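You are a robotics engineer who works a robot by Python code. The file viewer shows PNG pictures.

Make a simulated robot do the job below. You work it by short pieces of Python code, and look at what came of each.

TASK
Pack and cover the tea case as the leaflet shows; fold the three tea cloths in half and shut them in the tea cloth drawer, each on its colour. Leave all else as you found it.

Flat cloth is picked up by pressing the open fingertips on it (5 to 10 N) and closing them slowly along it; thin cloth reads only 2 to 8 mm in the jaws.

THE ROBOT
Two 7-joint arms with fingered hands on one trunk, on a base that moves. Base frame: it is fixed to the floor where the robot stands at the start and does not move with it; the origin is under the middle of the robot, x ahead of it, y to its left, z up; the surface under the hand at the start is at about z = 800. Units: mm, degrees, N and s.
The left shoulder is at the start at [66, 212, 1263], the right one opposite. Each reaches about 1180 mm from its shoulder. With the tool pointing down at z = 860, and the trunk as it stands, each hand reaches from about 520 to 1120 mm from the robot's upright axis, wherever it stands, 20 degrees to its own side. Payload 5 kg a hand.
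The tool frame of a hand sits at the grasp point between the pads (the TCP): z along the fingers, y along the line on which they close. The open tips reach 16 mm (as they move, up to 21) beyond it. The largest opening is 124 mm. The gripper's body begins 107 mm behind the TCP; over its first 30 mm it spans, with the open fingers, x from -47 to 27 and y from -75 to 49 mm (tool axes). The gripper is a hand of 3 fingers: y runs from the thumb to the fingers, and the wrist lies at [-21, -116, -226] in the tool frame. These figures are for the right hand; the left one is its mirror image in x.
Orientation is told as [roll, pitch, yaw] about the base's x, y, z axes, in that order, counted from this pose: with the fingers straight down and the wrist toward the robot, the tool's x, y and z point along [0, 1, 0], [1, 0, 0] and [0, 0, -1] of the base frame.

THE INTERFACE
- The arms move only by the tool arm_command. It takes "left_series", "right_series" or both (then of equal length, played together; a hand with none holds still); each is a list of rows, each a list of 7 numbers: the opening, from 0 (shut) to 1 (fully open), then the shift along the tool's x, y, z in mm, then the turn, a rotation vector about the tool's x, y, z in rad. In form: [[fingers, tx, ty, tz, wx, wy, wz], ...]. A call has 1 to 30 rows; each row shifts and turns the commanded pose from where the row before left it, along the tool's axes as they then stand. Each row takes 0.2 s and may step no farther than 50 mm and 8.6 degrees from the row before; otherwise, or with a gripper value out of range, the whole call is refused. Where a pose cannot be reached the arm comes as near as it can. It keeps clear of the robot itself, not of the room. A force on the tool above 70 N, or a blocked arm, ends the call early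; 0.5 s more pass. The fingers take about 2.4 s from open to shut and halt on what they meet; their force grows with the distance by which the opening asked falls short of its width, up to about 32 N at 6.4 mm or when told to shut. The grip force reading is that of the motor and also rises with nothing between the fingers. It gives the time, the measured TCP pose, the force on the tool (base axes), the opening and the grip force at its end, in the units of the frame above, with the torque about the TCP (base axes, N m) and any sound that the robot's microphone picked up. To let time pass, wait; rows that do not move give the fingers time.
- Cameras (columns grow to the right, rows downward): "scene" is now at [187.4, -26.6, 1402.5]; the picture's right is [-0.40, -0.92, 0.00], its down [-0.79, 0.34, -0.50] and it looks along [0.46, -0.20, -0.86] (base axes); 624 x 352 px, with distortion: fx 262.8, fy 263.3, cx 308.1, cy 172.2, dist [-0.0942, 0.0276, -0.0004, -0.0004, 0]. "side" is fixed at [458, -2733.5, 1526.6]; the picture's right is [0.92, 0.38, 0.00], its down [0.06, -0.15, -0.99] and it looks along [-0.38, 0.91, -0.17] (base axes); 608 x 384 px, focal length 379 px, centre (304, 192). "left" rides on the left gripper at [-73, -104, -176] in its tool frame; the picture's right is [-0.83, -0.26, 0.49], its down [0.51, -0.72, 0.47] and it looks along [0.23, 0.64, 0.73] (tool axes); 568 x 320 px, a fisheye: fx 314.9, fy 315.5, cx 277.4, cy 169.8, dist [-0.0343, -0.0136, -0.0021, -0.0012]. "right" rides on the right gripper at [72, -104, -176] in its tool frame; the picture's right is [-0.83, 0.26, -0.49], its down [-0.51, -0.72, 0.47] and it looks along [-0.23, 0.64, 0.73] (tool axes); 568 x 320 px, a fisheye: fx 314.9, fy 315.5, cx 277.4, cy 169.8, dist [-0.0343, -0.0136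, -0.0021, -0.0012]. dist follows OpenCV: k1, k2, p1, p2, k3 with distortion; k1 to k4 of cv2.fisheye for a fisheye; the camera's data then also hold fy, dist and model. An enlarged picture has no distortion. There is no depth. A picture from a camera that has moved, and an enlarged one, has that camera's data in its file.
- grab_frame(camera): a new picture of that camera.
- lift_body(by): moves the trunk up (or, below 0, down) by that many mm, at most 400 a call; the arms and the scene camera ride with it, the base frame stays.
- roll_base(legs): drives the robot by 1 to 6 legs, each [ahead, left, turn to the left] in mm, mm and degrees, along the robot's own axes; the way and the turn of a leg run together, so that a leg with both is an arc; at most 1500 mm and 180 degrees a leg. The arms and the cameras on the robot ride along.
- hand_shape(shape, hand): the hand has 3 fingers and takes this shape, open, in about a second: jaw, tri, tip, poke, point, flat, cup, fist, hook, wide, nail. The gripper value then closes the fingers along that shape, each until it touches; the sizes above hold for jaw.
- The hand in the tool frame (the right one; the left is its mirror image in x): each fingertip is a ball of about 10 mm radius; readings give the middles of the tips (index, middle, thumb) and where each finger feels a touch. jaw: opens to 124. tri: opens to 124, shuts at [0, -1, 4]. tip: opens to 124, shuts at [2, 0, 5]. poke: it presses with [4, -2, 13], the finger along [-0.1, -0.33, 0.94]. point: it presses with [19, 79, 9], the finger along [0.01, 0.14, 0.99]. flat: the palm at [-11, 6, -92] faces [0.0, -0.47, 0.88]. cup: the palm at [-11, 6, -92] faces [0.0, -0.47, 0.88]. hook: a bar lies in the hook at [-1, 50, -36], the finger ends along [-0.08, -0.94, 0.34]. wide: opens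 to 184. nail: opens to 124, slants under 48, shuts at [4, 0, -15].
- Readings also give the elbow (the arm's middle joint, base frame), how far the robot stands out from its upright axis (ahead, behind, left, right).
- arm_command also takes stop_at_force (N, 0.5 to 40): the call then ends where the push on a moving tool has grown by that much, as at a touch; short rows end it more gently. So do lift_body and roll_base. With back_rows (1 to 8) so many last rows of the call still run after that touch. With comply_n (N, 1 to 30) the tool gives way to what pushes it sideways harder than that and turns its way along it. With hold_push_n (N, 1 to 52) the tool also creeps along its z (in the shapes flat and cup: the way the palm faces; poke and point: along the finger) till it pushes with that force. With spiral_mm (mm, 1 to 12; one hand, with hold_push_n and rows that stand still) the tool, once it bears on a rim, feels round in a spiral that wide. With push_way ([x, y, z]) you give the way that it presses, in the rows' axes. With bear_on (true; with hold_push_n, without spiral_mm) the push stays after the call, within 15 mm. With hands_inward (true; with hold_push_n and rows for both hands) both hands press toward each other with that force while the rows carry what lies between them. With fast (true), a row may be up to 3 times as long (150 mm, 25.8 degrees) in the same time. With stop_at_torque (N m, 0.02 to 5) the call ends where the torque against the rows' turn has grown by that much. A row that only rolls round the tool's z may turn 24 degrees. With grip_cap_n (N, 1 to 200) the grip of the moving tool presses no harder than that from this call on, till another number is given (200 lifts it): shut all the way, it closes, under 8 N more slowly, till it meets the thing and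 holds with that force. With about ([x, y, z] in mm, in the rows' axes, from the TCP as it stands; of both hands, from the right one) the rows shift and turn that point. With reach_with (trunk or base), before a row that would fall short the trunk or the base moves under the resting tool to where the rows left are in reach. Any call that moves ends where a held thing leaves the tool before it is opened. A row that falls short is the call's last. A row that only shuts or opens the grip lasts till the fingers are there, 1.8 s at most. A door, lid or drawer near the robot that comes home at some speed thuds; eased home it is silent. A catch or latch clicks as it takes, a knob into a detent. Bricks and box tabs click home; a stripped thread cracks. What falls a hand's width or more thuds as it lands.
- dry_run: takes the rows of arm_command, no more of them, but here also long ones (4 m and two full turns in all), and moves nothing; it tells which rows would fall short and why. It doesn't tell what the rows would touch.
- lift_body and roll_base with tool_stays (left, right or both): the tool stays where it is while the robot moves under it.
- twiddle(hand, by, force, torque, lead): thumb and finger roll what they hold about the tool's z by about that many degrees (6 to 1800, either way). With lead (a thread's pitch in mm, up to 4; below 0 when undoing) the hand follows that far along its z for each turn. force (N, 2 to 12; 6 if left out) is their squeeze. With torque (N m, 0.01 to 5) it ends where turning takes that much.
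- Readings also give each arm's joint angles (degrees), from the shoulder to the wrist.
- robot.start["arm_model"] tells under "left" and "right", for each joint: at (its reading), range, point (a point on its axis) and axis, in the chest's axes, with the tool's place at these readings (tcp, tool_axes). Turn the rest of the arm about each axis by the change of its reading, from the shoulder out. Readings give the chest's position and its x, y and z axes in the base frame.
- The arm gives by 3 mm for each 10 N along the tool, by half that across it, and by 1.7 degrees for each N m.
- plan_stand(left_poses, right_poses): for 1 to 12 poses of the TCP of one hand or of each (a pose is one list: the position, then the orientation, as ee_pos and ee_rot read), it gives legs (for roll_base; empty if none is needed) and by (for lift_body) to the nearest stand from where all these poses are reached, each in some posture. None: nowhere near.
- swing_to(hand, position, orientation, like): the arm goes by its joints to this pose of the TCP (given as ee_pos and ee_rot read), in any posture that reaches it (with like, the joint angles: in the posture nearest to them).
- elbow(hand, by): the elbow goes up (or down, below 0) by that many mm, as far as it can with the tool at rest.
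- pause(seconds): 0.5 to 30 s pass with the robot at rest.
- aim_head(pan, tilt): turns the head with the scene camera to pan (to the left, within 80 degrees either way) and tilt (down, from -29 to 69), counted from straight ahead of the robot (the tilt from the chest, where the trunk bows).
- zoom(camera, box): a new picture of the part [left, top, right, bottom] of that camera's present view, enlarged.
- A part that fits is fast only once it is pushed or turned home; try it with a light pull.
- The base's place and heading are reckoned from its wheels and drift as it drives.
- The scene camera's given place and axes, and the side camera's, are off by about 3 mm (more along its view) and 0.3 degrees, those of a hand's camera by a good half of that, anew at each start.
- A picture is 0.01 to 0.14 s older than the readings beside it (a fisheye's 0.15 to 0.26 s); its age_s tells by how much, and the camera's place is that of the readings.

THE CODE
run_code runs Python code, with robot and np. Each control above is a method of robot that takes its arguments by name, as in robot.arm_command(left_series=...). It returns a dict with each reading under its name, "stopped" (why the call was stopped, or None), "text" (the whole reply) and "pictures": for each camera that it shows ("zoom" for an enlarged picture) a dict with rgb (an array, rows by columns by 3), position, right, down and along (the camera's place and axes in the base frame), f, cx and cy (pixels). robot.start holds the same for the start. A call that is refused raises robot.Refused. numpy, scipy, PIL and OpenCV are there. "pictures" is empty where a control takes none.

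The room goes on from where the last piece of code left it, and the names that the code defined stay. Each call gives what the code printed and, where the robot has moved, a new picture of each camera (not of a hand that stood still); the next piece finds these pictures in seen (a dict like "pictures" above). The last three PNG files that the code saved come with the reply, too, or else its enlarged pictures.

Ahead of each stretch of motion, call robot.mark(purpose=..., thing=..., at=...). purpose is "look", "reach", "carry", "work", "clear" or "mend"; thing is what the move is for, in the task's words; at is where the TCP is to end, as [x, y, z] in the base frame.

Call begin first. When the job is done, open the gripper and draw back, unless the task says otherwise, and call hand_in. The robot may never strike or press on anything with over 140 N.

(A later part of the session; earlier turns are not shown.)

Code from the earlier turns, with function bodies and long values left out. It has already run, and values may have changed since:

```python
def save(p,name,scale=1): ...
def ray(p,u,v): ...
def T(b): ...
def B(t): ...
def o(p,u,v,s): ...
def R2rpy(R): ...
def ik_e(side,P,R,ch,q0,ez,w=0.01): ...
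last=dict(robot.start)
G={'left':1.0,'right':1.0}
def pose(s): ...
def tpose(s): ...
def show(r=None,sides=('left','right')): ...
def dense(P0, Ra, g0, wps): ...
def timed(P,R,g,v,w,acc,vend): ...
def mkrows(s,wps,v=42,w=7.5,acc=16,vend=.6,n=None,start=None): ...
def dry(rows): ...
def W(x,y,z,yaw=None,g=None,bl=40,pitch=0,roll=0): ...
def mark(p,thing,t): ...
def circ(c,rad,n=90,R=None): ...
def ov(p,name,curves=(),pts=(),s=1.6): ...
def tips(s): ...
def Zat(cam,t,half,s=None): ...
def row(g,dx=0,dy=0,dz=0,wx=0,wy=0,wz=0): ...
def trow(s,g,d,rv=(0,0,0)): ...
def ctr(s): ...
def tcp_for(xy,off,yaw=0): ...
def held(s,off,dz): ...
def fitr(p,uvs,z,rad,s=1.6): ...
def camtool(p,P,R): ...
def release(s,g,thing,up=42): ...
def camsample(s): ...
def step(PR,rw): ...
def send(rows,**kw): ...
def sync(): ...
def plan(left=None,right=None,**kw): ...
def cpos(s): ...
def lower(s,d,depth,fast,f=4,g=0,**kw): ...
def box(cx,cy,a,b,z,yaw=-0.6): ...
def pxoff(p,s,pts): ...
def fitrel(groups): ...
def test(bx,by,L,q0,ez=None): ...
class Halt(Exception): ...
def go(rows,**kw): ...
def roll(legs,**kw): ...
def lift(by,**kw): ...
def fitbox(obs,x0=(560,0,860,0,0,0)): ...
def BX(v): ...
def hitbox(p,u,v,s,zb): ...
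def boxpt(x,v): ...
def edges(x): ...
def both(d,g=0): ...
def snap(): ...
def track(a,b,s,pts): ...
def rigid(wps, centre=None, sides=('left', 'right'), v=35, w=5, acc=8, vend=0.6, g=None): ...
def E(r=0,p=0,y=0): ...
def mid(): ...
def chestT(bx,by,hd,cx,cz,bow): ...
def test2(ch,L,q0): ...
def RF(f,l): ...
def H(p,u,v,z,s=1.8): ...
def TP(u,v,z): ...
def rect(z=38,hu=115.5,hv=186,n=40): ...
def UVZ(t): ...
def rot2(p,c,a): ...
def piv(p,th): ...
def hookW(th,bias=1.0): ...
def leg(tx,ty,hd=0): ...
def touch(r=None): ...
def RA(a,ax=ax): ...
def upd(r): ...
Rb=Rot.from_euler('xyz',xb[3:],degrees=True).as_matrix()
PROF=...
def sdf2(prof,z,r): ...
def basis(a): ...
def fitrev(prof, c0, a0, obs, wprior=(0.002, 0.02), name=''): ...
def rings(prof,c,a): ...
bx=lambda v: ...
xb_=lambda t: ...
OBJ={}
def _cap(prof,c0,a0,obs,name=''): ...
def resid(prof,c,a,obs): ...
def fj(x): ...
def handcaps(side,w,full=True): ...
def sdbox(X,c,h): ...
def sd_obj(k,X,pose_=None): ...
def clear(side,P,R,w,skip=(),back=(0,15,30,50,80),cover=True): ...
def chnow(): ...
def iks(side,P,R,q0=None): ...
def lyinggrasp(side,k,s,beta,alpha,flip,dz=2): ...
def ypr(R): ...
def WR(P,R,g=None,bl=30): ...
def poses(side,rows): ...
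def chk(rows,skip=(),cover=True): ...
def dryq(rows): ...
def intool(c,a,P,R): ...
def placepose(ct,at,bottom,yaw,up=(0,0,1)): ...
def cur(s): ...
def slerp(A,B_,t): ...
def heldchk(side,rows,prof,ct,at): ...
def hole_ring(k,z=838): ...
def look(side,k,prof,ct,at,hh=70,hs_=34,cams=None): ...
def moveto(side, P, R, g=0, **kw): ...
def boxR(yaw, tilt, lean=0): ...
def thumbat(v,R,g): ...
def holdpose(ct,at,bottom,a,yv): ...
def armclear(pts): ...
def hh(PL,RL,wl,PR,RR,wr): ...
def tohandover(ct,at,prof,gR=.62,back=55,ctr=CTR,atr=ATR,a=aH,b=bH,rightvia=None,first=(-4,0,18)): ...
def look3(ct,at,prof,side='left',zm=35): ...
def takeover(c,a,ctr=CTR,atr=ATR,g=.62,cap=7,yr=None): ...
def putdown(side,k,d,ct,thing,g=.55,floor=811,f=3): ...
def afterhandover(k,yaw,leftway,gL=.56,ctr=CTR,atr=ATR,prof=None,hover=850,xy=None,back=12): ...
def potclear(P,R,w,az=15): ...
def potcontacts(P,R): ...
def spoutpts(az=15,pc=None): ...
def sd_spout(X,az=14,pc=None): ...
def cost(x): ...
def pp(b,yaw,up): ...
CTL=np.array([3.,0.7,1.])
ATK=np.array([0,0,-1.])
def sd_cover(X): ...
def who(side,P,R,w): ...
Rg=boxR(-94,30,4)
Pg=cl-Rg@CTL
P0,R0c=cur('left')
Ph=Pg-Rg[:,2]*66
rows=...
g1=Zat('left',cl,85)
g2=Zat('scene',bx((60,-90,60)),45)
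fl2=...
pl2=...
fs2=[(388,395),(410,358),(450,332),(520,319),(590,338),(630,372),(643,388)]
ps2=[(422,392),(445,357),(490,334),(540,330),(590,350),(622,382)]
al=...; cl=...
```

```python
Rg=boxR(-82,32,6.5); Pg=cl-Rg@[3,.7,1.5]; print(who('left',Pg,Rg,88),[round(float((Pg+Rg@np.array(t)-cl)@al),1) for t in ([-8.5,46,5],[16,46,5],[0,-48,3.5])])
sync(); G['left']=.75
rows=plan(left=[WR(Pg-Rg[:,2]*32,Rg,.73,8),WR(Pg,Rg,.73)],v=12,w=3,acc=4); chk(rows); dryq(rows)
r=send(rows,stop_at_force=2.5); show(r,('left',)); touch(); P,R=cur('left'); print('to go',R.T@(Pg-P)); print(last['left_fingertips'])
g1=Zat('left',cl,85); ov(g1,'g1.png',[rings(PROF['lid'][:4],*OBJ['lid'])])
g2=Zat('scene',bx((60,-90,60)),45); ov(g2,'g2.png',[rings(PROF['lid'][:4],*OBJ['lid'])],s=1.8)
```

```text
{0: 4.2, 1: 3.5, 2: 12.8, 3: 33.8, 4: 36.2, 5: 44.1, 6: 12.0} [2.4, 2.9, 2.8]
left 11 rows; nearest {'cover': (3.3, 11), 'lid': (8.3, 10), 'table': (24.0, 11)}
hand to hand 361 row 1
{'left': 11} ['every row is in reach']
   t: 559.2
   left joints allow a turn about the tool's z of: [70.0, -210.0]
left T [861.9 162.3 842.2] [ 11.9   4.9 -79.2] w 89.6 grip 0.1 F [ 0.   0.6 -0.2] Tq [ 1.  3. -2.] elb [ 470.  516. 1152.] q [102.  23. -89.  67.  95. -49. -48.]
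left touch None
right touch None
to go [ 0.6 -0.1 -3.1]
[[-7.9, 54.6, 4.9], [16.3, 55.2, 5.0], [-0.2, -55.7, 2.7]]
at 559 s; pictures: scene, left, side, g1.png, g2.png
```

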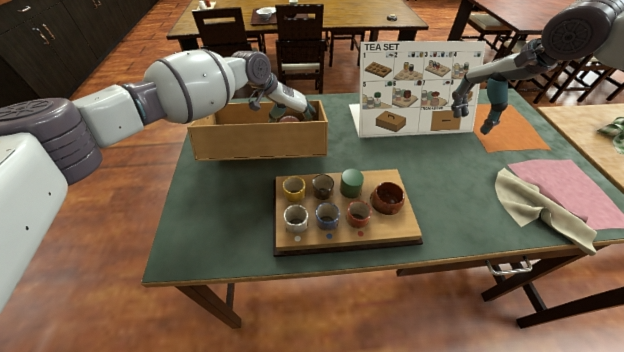

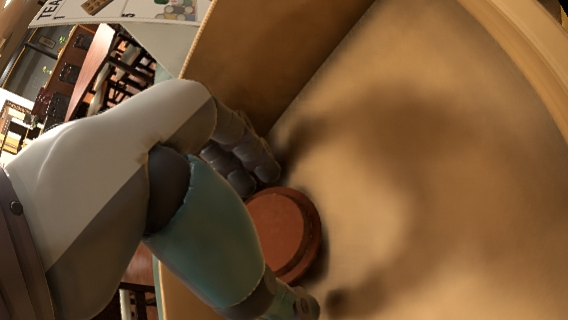

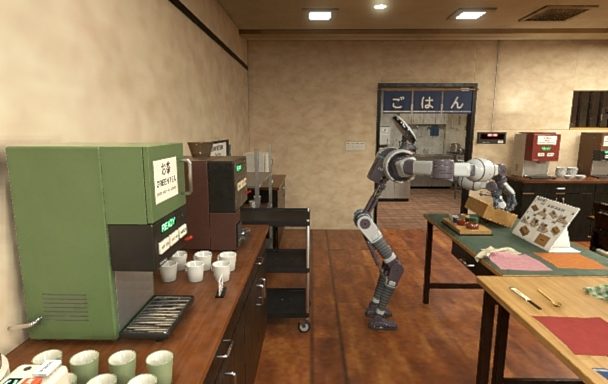

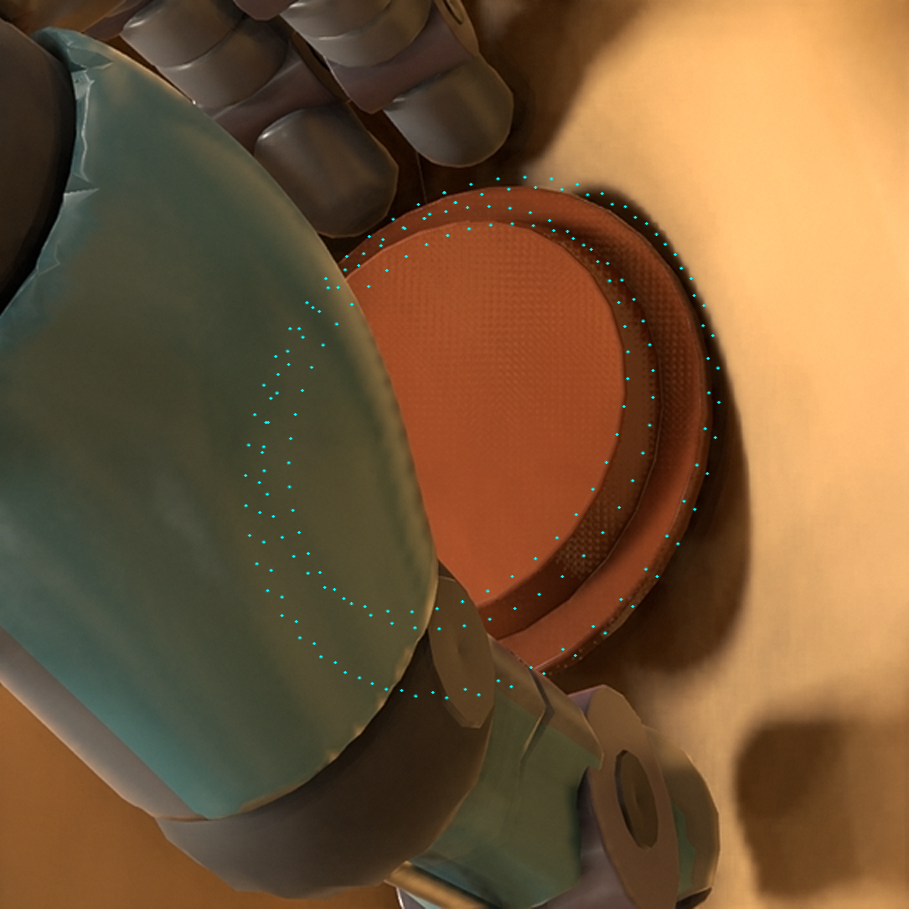

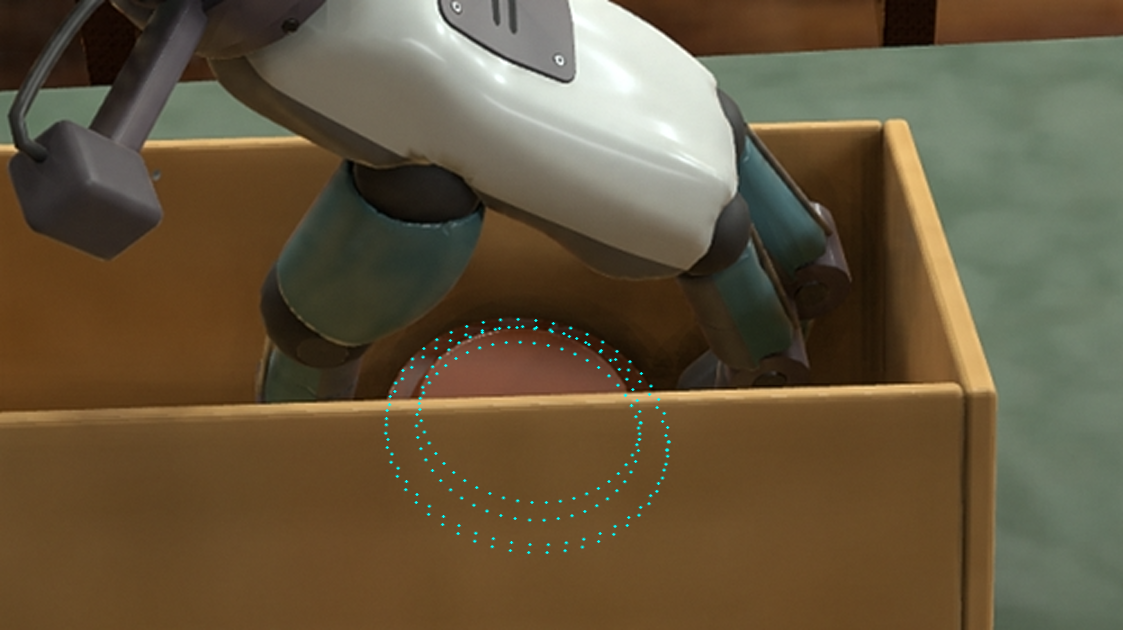

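```python
fl3=[(345,257),(400,213),(460,191),(520,186),(590,199),(650,237),(692,295),(710,370),(703,470),(668,555),(615,625),(550,668)]
pl3=[(350,277),(400,240),(460,222),(520,225),(570,248),(610,295),(625,370),(612,460),(575,530),(530,580),(485,607)]
P,R=cur('left')
for rf,rp in ((38,29.5),(37,29)):
    c_,a_=fitrev(PROF['lid'],cl,al,[(g1,1.6,fl3,(0.5,rf)),(g1,1.6,pl3,(-7,rp))],wprior=(.05,.05),name='lid'); print(intool(c_,a_,P,R)[0],intool(c_,a_,P,R)[1].round(2).tolist(),[round(float((P+R@np.array(t)-c_)@a_),1) for t in ([-8.5,46,5],[16,46,5],[0,-48,3.5])])
```

```text
lid bottom [867.5, 162.3, 841.6] axis [0.208, 0.09, -0.974] rms 0.43 max 0.8
[5.2 1.1 1.6] [0.02, 0.03, 1.0] [4.7, 5.1, 0.1]
lid bottom [864.7, 163.8, 845.1] axis [0.199, 0.084, -0.976] rms 0.53 max 1.0
[ 3.5 -1.2 -2.1] [0.01, 0.04, 1.0] [8.8, 8.9, 3.8]
at 559 s; pictures: none, as the robot has not moved
```

```python
r=go({'left':[[0,0.5,0,-1,0,0,0]]+[row(0)]*9},grip_cap_n=6); show(r,('left',)); touch(); print(last['left_fingertips'])
g1=Zat('left',cl,85); ov(g1,'g1.png',[rings(PROF['lid'][:4],*OBJ['lid'])])
```

```text
t: 561.3
   left joints allow a turn about the tool's z of: [70.0, -210.0]
left T [863.5 162.7 841.9] [ 12.    4.9 -79.2] w 69.1 grip 6.0 F [ 0.4 -0.1 -0.4] Tq [-1. -3. -3.] elb [ 471.  518. 1155.] q [102.  23. -89.  67.  95. -49. -48.]
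left touch [[-6.5, 36.8, 4.9], [14.3, 36.9, 2.6], [1.8, -37.3, 3.6]]
right touch None
[[-8.6, 44.1, 4.4], [15.9, 44.3, 4.5], [0.6, -44.9, 3.9]]
at 561 s; pictures: scene, left, side, g1.png
```

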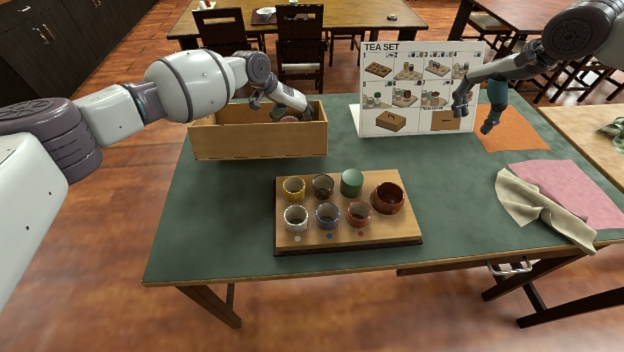

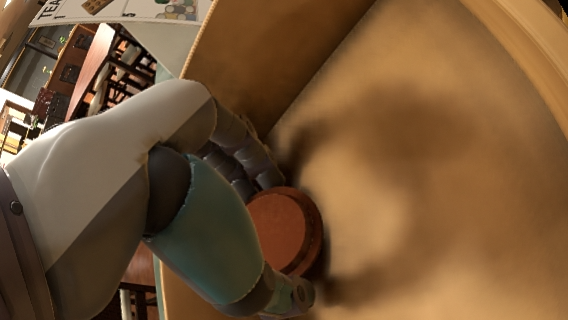

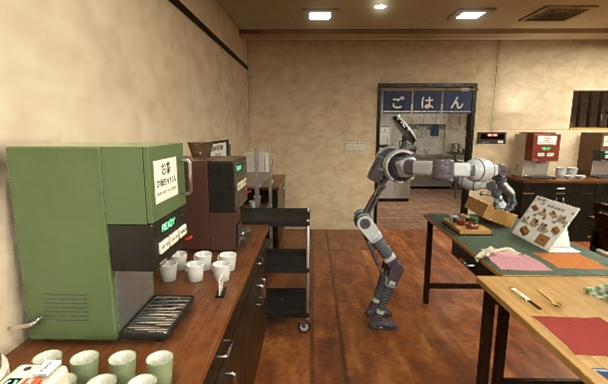

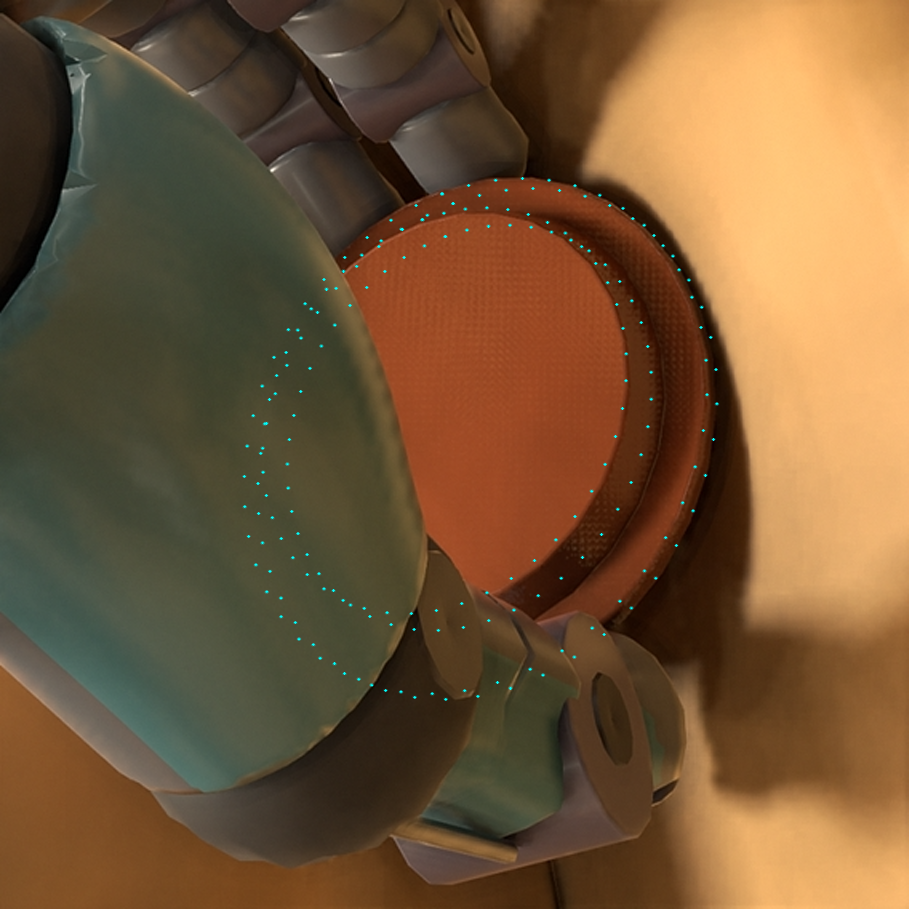

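```python
CTL=np.array([4.3,.5,1.5]); ATL=np.array([0.03,0,1.]); ATL/=np.linalg.norm(ATL); CTK=np.array([-3.5,2.,29.])
aL=np.array([0,-1,0.05]); aL/=np.linalg.norm(aL); bL=np.array([600,70,1030.]); YL2=(1,0,.25); YR2=(1,0,-.45)
PL,RL=holdpose(CTL,ATL,bL,aL,YL2); PR,RR=holdpose(CTK,ATK,bL,aL,YR2)
sync(); G['left']=0; P0,R0c=cur('left'); Pr,Rr_=cur('right'); lid0=OBJ.pop('lid')
Lw=[WR(P0+Rb@[-8,0,18],R0c,0,8),WR(P0+Rb@[-45,0,115],slerp(R0c,RL,.05),0,40),WR((760,135,1070),slerp(R0c,RL,.4),0,70),WR((640,PL[1]+20,1065),slerp(R0c,RL,.85),0,50),WR(PL,RL,0)]
Rw=[WR(PR-RR[:,2]*130,slerp(Rr_,RR,.85),.36,50),WR(PR-RR[:,2]*50,RR,.33)]
rows=plan(left=Lw,right=Rw,v=30,w=6); chk(rows); heldchk('left',rows,PROF['lid'],CTL,ATL); dryq(rows)
for s in ('left','right'):
    q=last[s+'_joint angles']
    for i,(P,R,g) in enumerate(poses(s,rows[s])):
        q,e,pts=iks(s,P,R,q)
        if i%3==0 or e>1 or i==len(rows[s])-1: print(s,i+1,P.round(),q.round(),round(e,1),armclear(pts),pts[3].round(),pts[5].round())
```

```text
left 26 rows; nearest {'cover': (7.2, 1)}
right 26 rows; nearest {}
hand to hand 52 row 26
held {'cover': (3.1, 1)}
{'left': 26, 'right': 26} ['every row is in reach']
left 1 [863. 163. 853.] [102.  23. -89.  67.  95. -50. -48.] 0.0 {} [ 471.  517. 1159.] [ 819.  252. 1088.]
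left 4 [862. 162. 937.] [107.  25. -86.  69.  99. -55. -45.] 0.0 {} [ 471.  531. 1194.] [ 825.  265. 1167.]
left 7 [833. 155. 996.] [106.  29. -82.  74. 107. -55. -38.] 0.0 {} [ 457.  563. 1198.] [ 811.  296. 1206.]
left 10 [ 790.  143. 1037.] [103.  34. -77.  82. 115. -51. -29.] 0.0 {} [ 431.  602. 1182.] [ 778.  329. 1211.]
left 13 [ 748.  130. 1061.] [ 98.  40. -73.  90. 121. -42. -20.] 0.0 {} [ 399.  637. 1154.] [ 735.  350. 1188.]
left 16 [ 711.  117. 1068.] [ 90.  43. -70.  97. 128. -32. -15.] 0.0 {} [ 363.  661. 1115.] [ 687.  359. 1142.]
left 19 [ 673.  104. 1066.] [ 80.  46. -65. 105. 134. -20. -12.] 0.0 {} [ 322.  674. 1066.] [ 627.  353. 1087.]
left 22 [ 636.   89. 1056.] [ 65.  44. -57. 112. 139.  -9. -13.] 0.0 {} [271. 663. 993.] [ 561.  330. 1027.]
left 25 [ 602.   73. 1036.] [ 50.  38. -48. 116. 140.  -3. -15.] 0.0 {} [206. 624. 912.] [499. 298. 973.]
left 26 [ 598.   72. 1034.] [ 48.  37. -47. 117. 140.  -3. -15.] 0.0 {} [198. 618. 904.] [493. 294. 967.]
right 1 [ 658. -286. 1022.] [ 137.   78. -114.  110.   84.  -60.   21.] 0.0 {} [ 201. -538. 1294.] [ 591. -329. 1264.]
right 4 [ 650. -258. 1025.] [ 136.   79. -113.  109.   92.  -57.   25.] 0.0 {} [ 196. -540. 1290.] [ 589. -336. 1259.]
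right 7 [ 640. -227. 1028.] [ 135.   80. -113.  110.   99.  -53.   29.] 0.0 {} [ 188. -542. 1284.] [ 582. -343. 1247.]
right 10 [ 631. -196. 1031.] [ 133.   82. -113.  111.  107.  -47.   33.] 0.0 {} [ 178. -545. 1277.] [ 571. -346. 1227.]
right 13 [ 622. -164. 1034.] [ 130.   83. -114.  113.  114.  -40.   36.] 0.0 {} [ 168. -548. 1270.] [ 556. -344. 1202.]
right 16 [ 613. -133. 1038.] [ 128.   84. -114.  116.  122.  -32.   38.] 0.0 {} [ 160. -550. 1263.] [ 537. -336. 1172.]
right 19 [ 605. -102. 1040.] [ 124.   84. -115.  119.  133.  -23.   36.] 0.0 {} [ 158. -550. 1257.] [ 517. -319. 1138.]
right 22 [ 600.  -53. 1040.] [ 115.   82. -111.  122.  149.  -12.   27.] 0.0 {} [ 175. -546. 1247.] [ 497. -277. 1103.]
right 25 [ 600.  -13. 1038.] [ 97.  79. -95. 125. 161.  -4.  18.] 0.0 {} [ 194. -539. 1218.] [ 486. -237. 1080.]
right 26 [ 600.   -9. 1038.] [ 95.  79. -93. 125. 162.  -4.  18.] 0.0 {} [ 195. -538. 1214.] [ 485. -232. 1077.]
at 561 s; pictures: scene, side
```

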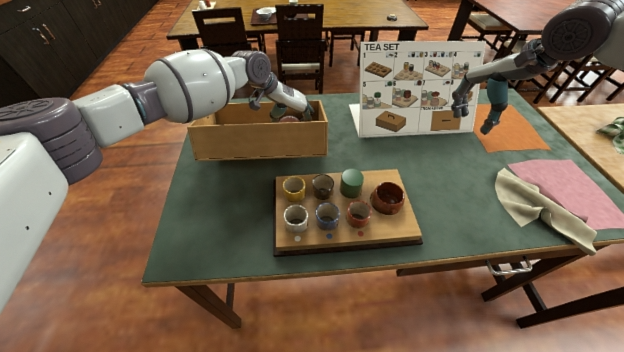

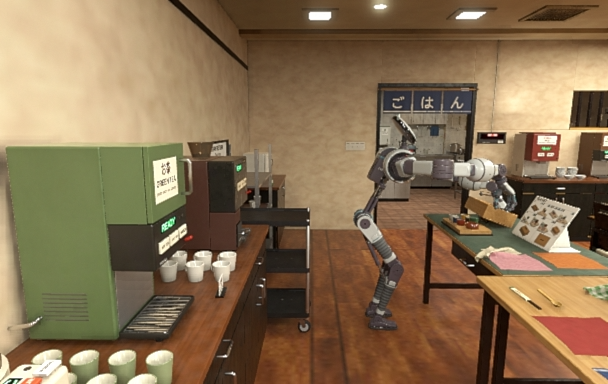

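```python
def mkho(aL,bL,YL2,YR2):
    aL=np.array(aL,float); aL/=np.linalg.norm(aL)
    PL,RL=holdpose(CTL,ATL,bL,aL,YL2); PR,RR=holdpose(CTK,ATK,bL,aL,YR2)
    Lw=[WR(P0+Rb@[-8,0,18],R0c,0,8),WR(P0+Rb@[-45,0,115],slerp(R0c,RL,.05),0,40),WR((760,(160+PL[1])/2+10,1070),slerp(R0c,RL,.4),0,70),WR((PL[0]+40,PL[1]+20,PL[2]+30),slerp(R0c,RL,.85),0,50),WR(PL,RL,0)]
    Rw=[WR(PR-RR[:,2]*130,slerp(Rr_,RR,.85),.36,50),WR(PR-RR[:,2]*50,RR,.33)]
    rows=plan(left=Lw,right=Rw,v=30,w=6); out=[]
    for s in ('left','right'):
        q=last[s+'_joint angles']; m={}
        for i,(P,R,g) in enumerate(poses(s,rows[s])):
            q,e,pts=iks(s,P,R,q)
            for k,v in armclear(pts).items(): m[k]=min(v,m.get(k,99))
        out+=[q.round(),m]
    print(aL.round(2).tolist(),bL,YL2,YR2,len(rows['left']),*out); return rows,PL
for a_,b_,yl,yr in [((0,-1,.2),(600,110,1020),(1,0,-.1),(1,0,-.9)),((0,-1,0),(600,110,1030),(1,0,-.3),(1,0,-1.2)),((.25,-1,0),(600,110,1030),(1,0,0),(1,0,-.9)),((-.25,-1,0),(600,110,1030),(1,0,0),(1,0,-.9)),((0,-1,.1),(620,60,1030),(1,0,-.4),(1,0,-1.2))]:
    mkho(a_,b_,yl,yr)
```

```text
[0.0, -0.98, 0.2] (600, 110, 1020) (1, 0, -0.1) (1, 0, -0.9) 28 [ 49.  44. -49. 118. 150.  -1.  -1.] {} [ 124.   73. -116.  128.   76.  -17.  123.] {}
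[0.0, -1.0, 0.0] (600, 110, 1030) (1, 0, -0.3) (1, 0, -1.2) 28 [ 102.   54. -105.  124.  135.   19.   42.] {} [ 125.   72. -122.  125.  122.  -10.   87.] {}
[0.24, -0.97, 0.0] (600, 110, 1030) (1, 0, 0) (1, 0, -0.9) 28 [ 31.  26. -27. 128.  30. -26.  91.] {} [ 112.   69. -107.  114.  151.  -25.   47.] {}
[-0.24, -0.97, 0.0] (600, 110, 1030) (1, 0, 0) (1, 0, -0.9) 25 [ 66.  49. -62. 113. 149. -14.  -0.] {} [ 77.  76. -73. 135.  27. -22. 172.] {}
[0.0, -1.0, 0.1] (620, 60, 1030) (1, 0, -0.4) (1, 0, -1.2) 29 [  97.   48. -100.  120.  138.   19.   44.] {} [ 126.   76. -119.  121.  118.  -20.   89.] {}
at 561 s; pictures: none, as the robot has not moved
```

```python
aL=np.array([.12,-1,0.05]); aL/=np.linalg.norm(aL); bL=np.array([605,90,1030.]); YL2=(1,0,.2); YR2=(1,0,-.55)
rows,PL=mkho(aL,bL,YL2,YR2); chk(rows); heldchk('left',rows,PROF['lid'],CTL,ATL); dryq(rows)
mark('carry','teapot lid',PL)
try:
    r=go(rows); show(r); touch(); print(last['left_fingertips'])
except Halt as e: print('HALT',e)
P,R=cur('left'); c0,a0=P+R@CTL,R@ATL
g1=Zat('right',c0+a0*10,75); ov(g1,'g1.png',[rings(PROF['lid'],c0,a0)])
g2=Zat('scene',c0+a0*25,75); ov(g2,'g2.png',[rings(PROF['lid'],c0,a0)],s=1.8)
```

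```text
[0.12, -0.99, 0.05] [ 605.   90. 1030.] (1, 0, 0.2) (1, 0, -0.55) 26 [ 49.  41. -50. 120. 131.   8.  -3.] {} [ 107.   74. -103.  120.  155.  -12.   30.] {}
left 26 rows; nearest {'cover': (7.4, 1)}
right 26 rows; nearest {}
hand to hand 52 row 26
held {'cover': (3.3, 1)}
{'left': 26, 'right': 26} ['every row is in reach']
   t: 567.2
   left joints allow a turn about the tool's z of: [200.0, -190.0]
   right joints allow a turn about the tool's z of: [150.0, -220.0]
left T [ 599.7   91.8 1035.6] [-94.7 -10.8   7.6] w 68.6 grip 6.1 F [ 0.6 -0.  -0.9] Tq [ 1. -0.  3.] elb [193. 644. 922.] q [ 48.  41. -50. 121. 135.   8.  -8.]
right T [ 615.2   11.2 1039.7] [86.7 29.1  5.2] w 41.4 grip 0.0 F [ 0.6  0.1 -0.2] Tq [-1. -1. -2.] elb [ 231. -525. 1215.] q [101.  75. -96. 120. 147. -13.  37.]
left touch [[-6.9, 35.6, 2.6], [14.8, 36.7, 3.6], [2.8, -36.7, 2.8]]
right touch None
[[-8.6, 44.1, 4.4], [15.9, 44.3, 4.5], [0.3, -45.3, 3.0]]
at 567 s; pictures: scene, right, left, side, g1.png, g2.png
```

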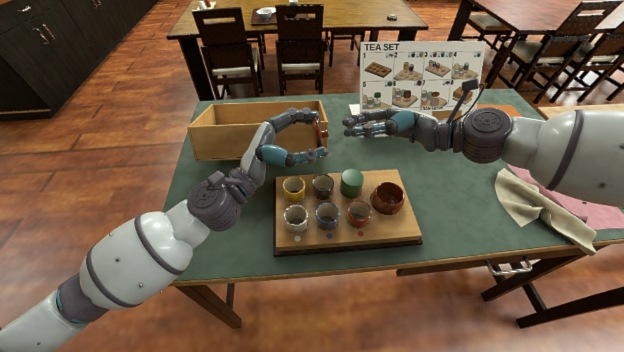

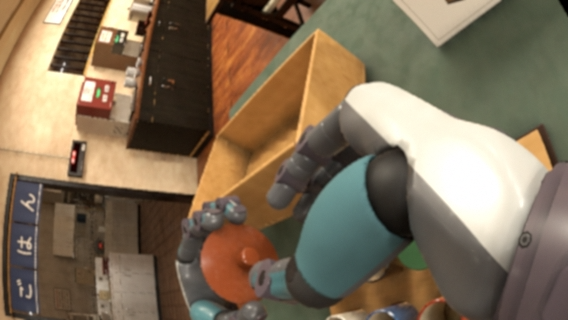

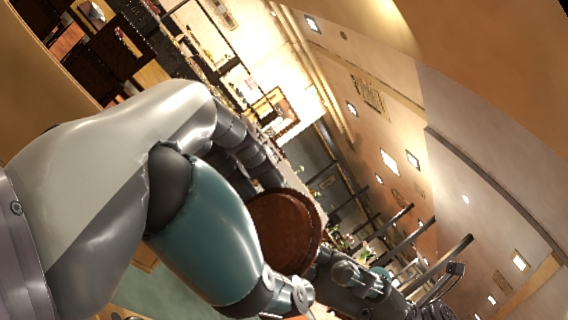

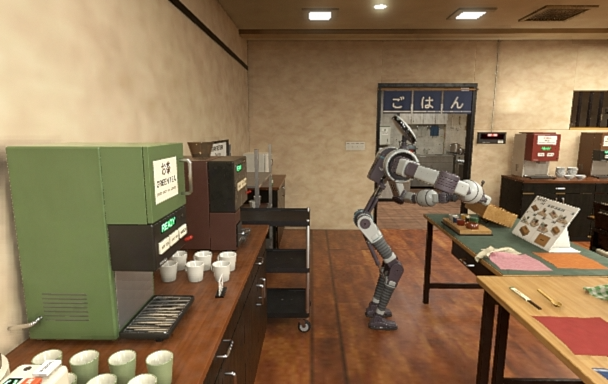

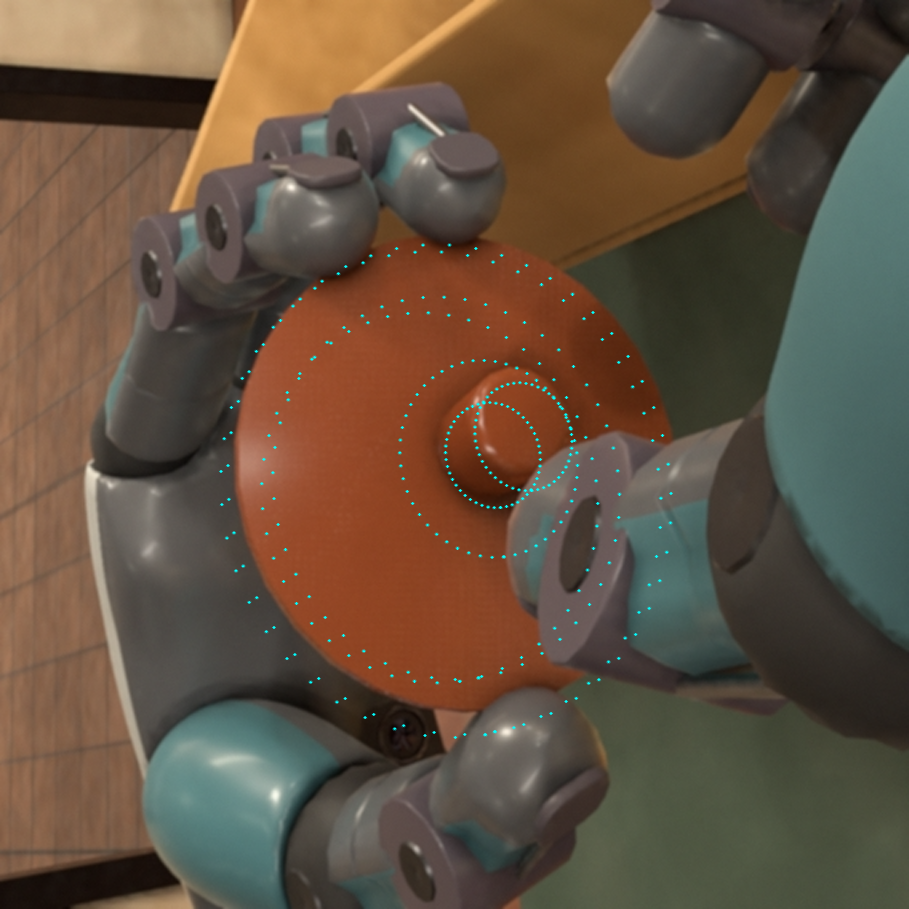

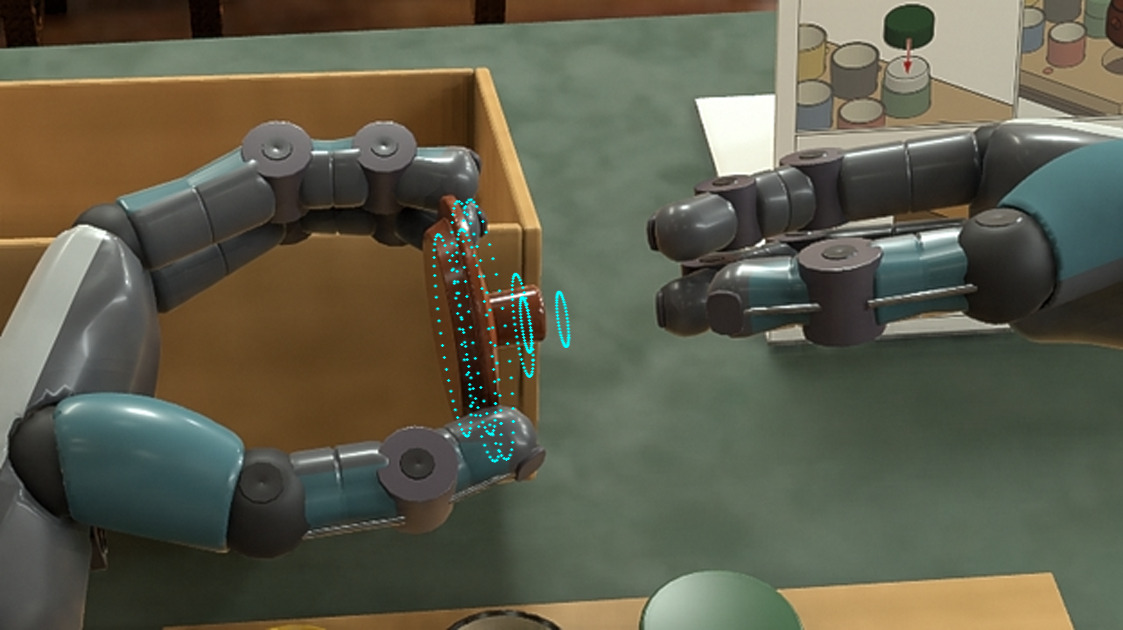

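```python
PROF['lid']=[(-7,29.5),(-.01,30),(0,38),(6,37.5),(6.01,8),(21.5,8)]
sil1=[(236,470),(240,400),(262,340),(290,300),(385,243),(510,243),(570,275),(630,340),(662,405),(250,550),(290,625),(345,678),(410,705),(460,712)]
kn=[(478,420),(490,383),(515,368),(545,378),(566,410),(490,455),(520,472)]
sil2=[(425,232),(428,280),(436,340),(447,395),(540,295),(545,320),(500,290),(525,287),(505,347),(530,343),(443,198),(478,255),(497,385)]
c1,a1=fitrev(PROF['lid'],c0,a0,[(g1,1.6,sil1),(g1,1.6,kn,(21.5,8))],wprior=(.02,.15),name='hand')
c2,a2=fitrev(PROF['lid'],c0,a0,[(g1,1.6,sil1),(g1,1.6,kn,(21.5,8)),(g2,1.8,sil2)],wprior=(.02,.05),name='both')
print(c0,a0.round(3).tolist())
def balls(side):
    P,R=cur(side); O=T(g2['position']); out=[]
    for t in last[side+'_fingertips']:
        c=P+R@np.array(t); e1,e2,_=basis(c-O); out+=[B(c+10*(np.cos(u)*e1+np.sin(u)*e2)) for u in np.linspace(0,6.28,24)]
    return np.array(out)
ov(g1,'g1.png',[rings(PROF['lid'],c2,a2)]); ov(g2,'g2.png',[rings(PROF['lid'],c2,a2),balls('right'),balls('left')],s=1.8)
Pn,Rn=cur('right'); print(intool(c1,a1,Pn,Rn)[0],intool(c2,a2,Pn,Rn)[0],last['right_fingertips'])
```

```text
hand bottom [604.0, 88.1, 1030.9] axis [0.13, -0.991, 0.02] rms 0.12 max 0.3
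both bottom [604.2, 91.9, 1029.8] axis [0.172, -0.985, 0.024] rms 0.55 max 1.6
[ 601.2   90.1 1031.6] [0.122, -0.991, 0.051]
[-5.3  0.6 78. ] [-5.8  1.6 81.9] [[8.1, 30.5, 5.3], [-16.2, 29.9, 5.0], [0.0, -31.5, 4.2]]
at 567 s; pictures: g1.png, g2.png
```

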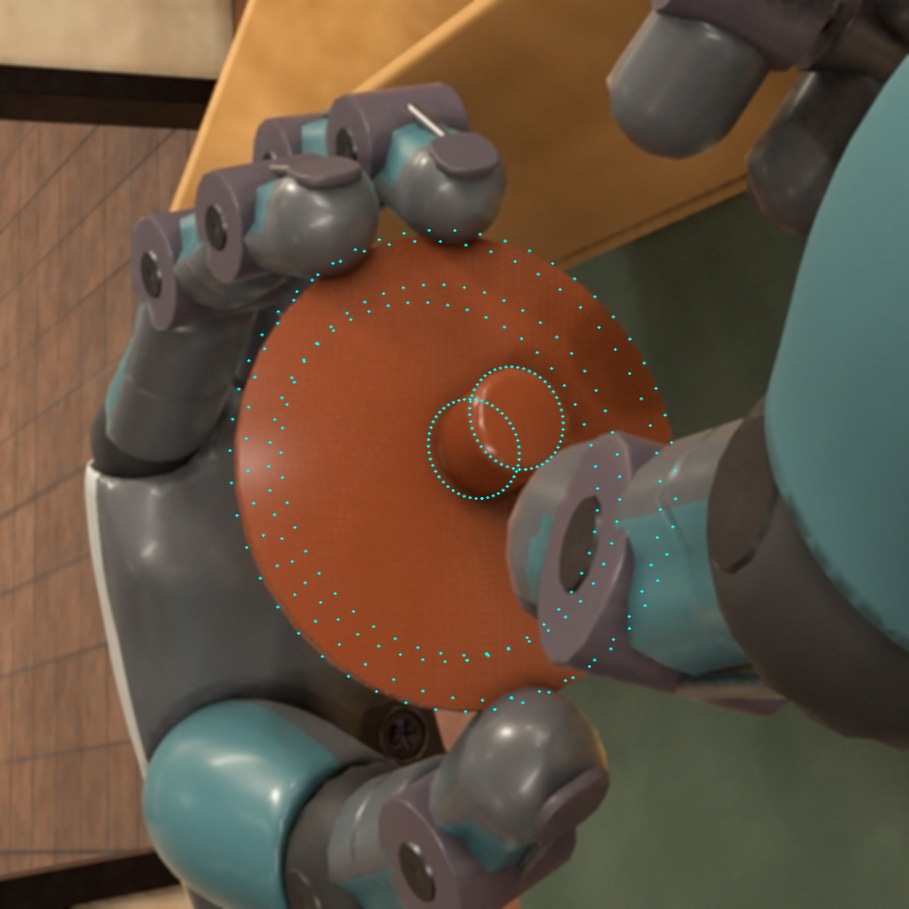

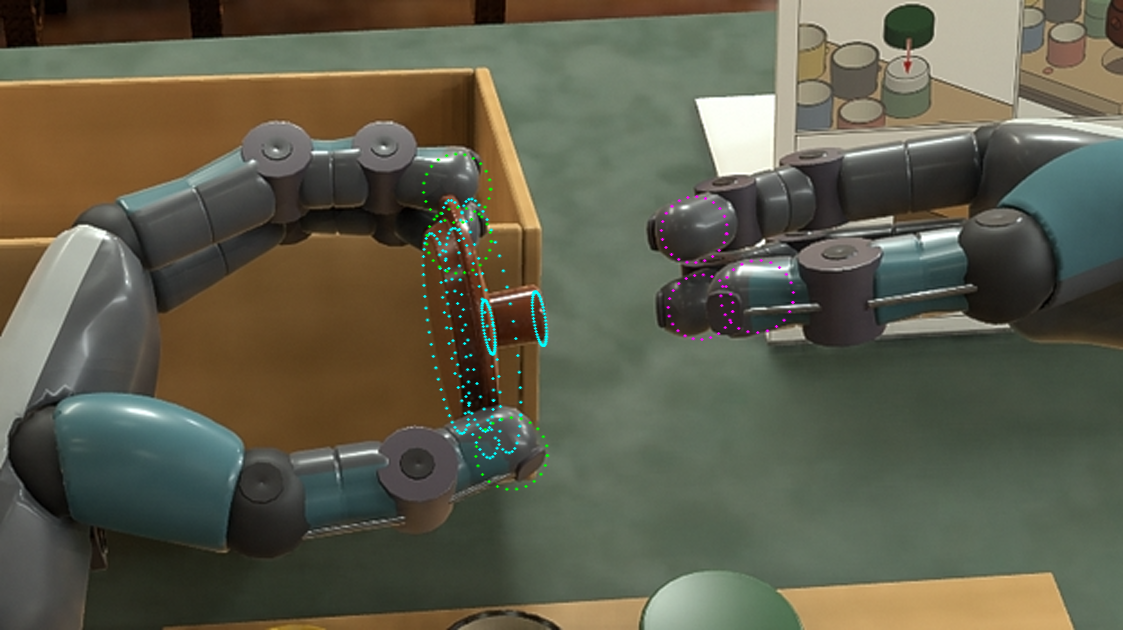

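```python
CTK=np.array([-3.5,2.,23.5]); ak=(a1+a2)/np.linalg.norm(a1+a2); ck=Pn+Rn@[-5.5,1.1,81]
PR,RR=holdpose(CTK,ATK,ck,ak,Rn[:,1]); print(Rn.T@(PR-Pn))
mark('reach','teapot lid',PR)
sync(); G['right']=.33; rows=plan(right=[WR(PR-RR[:,2]*22,RR,.3,8),WR(PR,RR,.28)],v=12,acc=4); dryq(rows)
r=send(rows,stop_at_force=2); show(r); touch(); print('left to go',RR.T@(PR-cur('right')[0]))
g1=Zat('right',ck+ak*10,70); ov(g1,'g1.png',[rings(PROF['lid'],ck,ak)])
g2=Zat('scene',ck+ak*15,45); ov(g2,'g2.png',[balls('right')],s=1.8)
```

```text
[-2.2  0.1 57.4]
{'right': 8} ['every row is in reach']
   t: 570.2
   right joints allow a turn about the tool's z of: [150.0, -220.0]
left T [ 599.8   91.8 1035.7] [-94.7 -10.9   7.6] w 69.5 grip 5.8 F [ 0.8  1.  -0.6] Tq [ 1. -3. -1.] elb [193. 644. 922.] q [ 49.  41. -50. 121. 135.   8.  -8.]
right T [ 606.1   69.6 1032.3] [88.5 29.4  8.2] w 35.7 grip 0.1 F [0.3 1.1 0. ] Tq [-1.  1. -1.] elb [ 267. -506. 1199.] q [ 98.  70. -95. 121. 138.  -9.  46.]
left touch [[-6.7, 36.7, 3.6], [13.6, 37.5, 3.3], [1.8, -36.7, 4.1]]
right touch None
left to go [ 2.7 -0.3 -1.9]
at 570 s; pictures: scene, right, side, g1.png, g2.png
```

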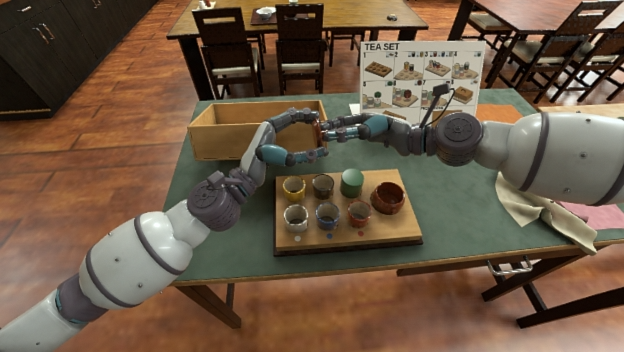

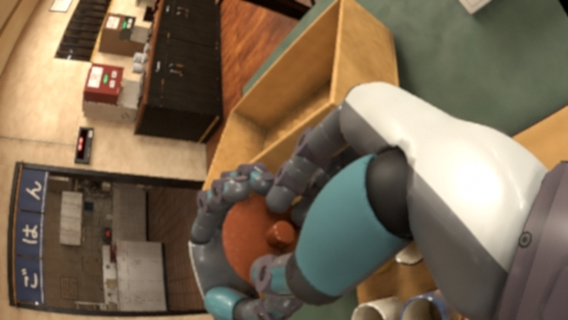

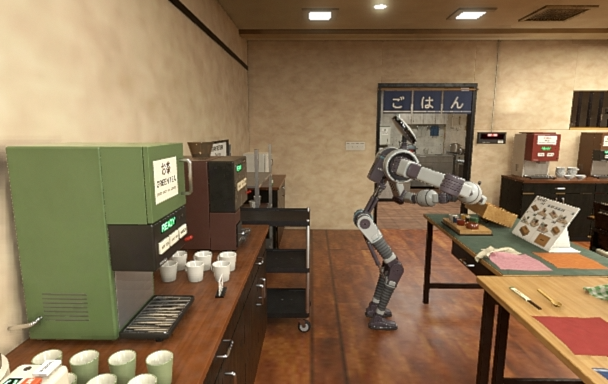

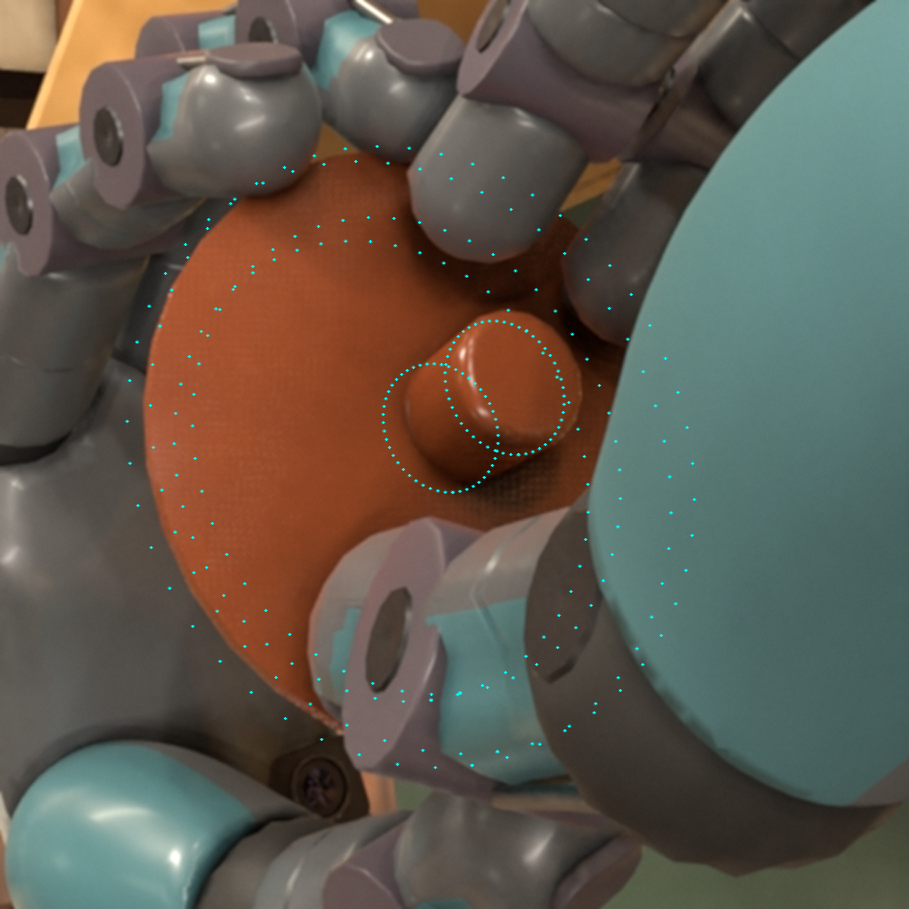

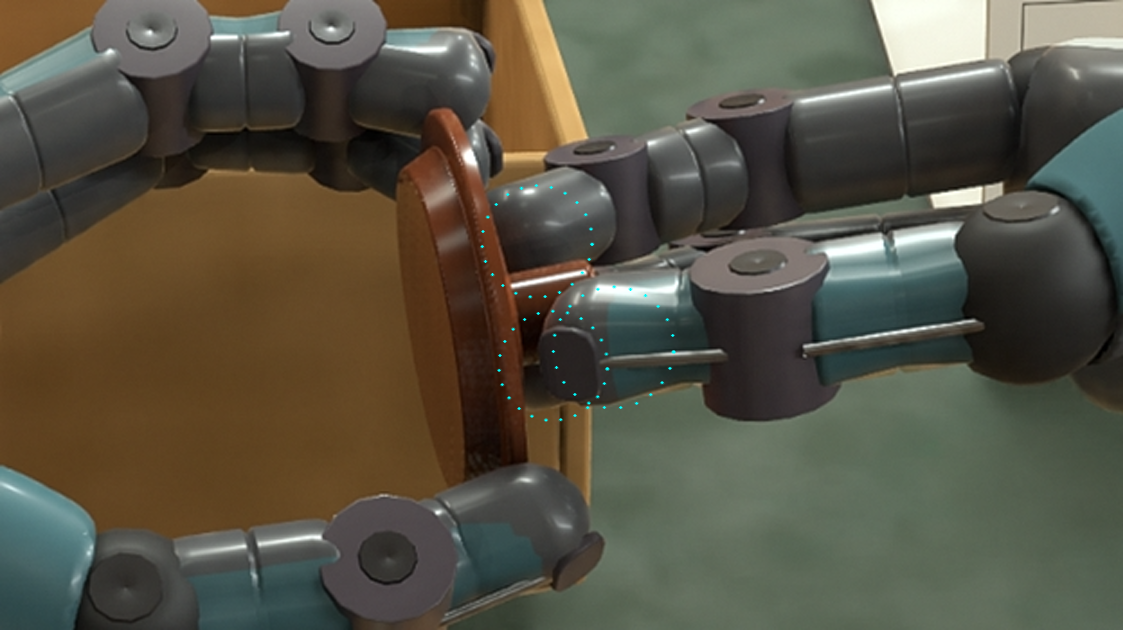

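```python
r=go({'right':[row(0)]*7},grip_cap_n=9); show(r); touch(); print(last['right_fingertips'])
g1=Zat('right',ck+ak*10,70); save(g1,'g1.png',1.6)
g2=Zat('scene',ck+ak*15,45); save(g2,'g2.png',1.8)
```

```text
t: 572.7
   right joints allow a turn about the tool's z of: [150.0, -220.0]
left T [ 599.8   91.8 1035.8] [-94.7 -10.9   7.6] w 69.9 grip 5.8 F [-0.4 -0.  -0.3] Tq [ 2. -1. -1.] elb [193. 644. 922.] q [ 49.  41. -50. 121. 135.   8.  -8.]
right T [ 606.3   69.7 1032.2] [88.5 29.4  8.2] w 9.9 grip 6.0 F [ 0.4 -0.1  0.8] Tq [-1.  4.  2.] elb [ 271. -506. 1198.] q [ 99.  70. -95. 121. 138.  -9.  46.]
left touch [[-6.9, 36.1, 3.7], [14.1, 36.8, 2.2], [1.5, -37.0, 4.6]]
right touch [[4.4, 9.3, 5.9], [-7.6, 6.2, 4.5], [-0.8, -6.6, 2.7]]
[[7.6, 14.8, 4.9], [-15.6, 11.9, 4.2], [0.3, -14.5, 3.3]]
at 573 s; pictures: scene, right, side, g1.png, g2.png
```

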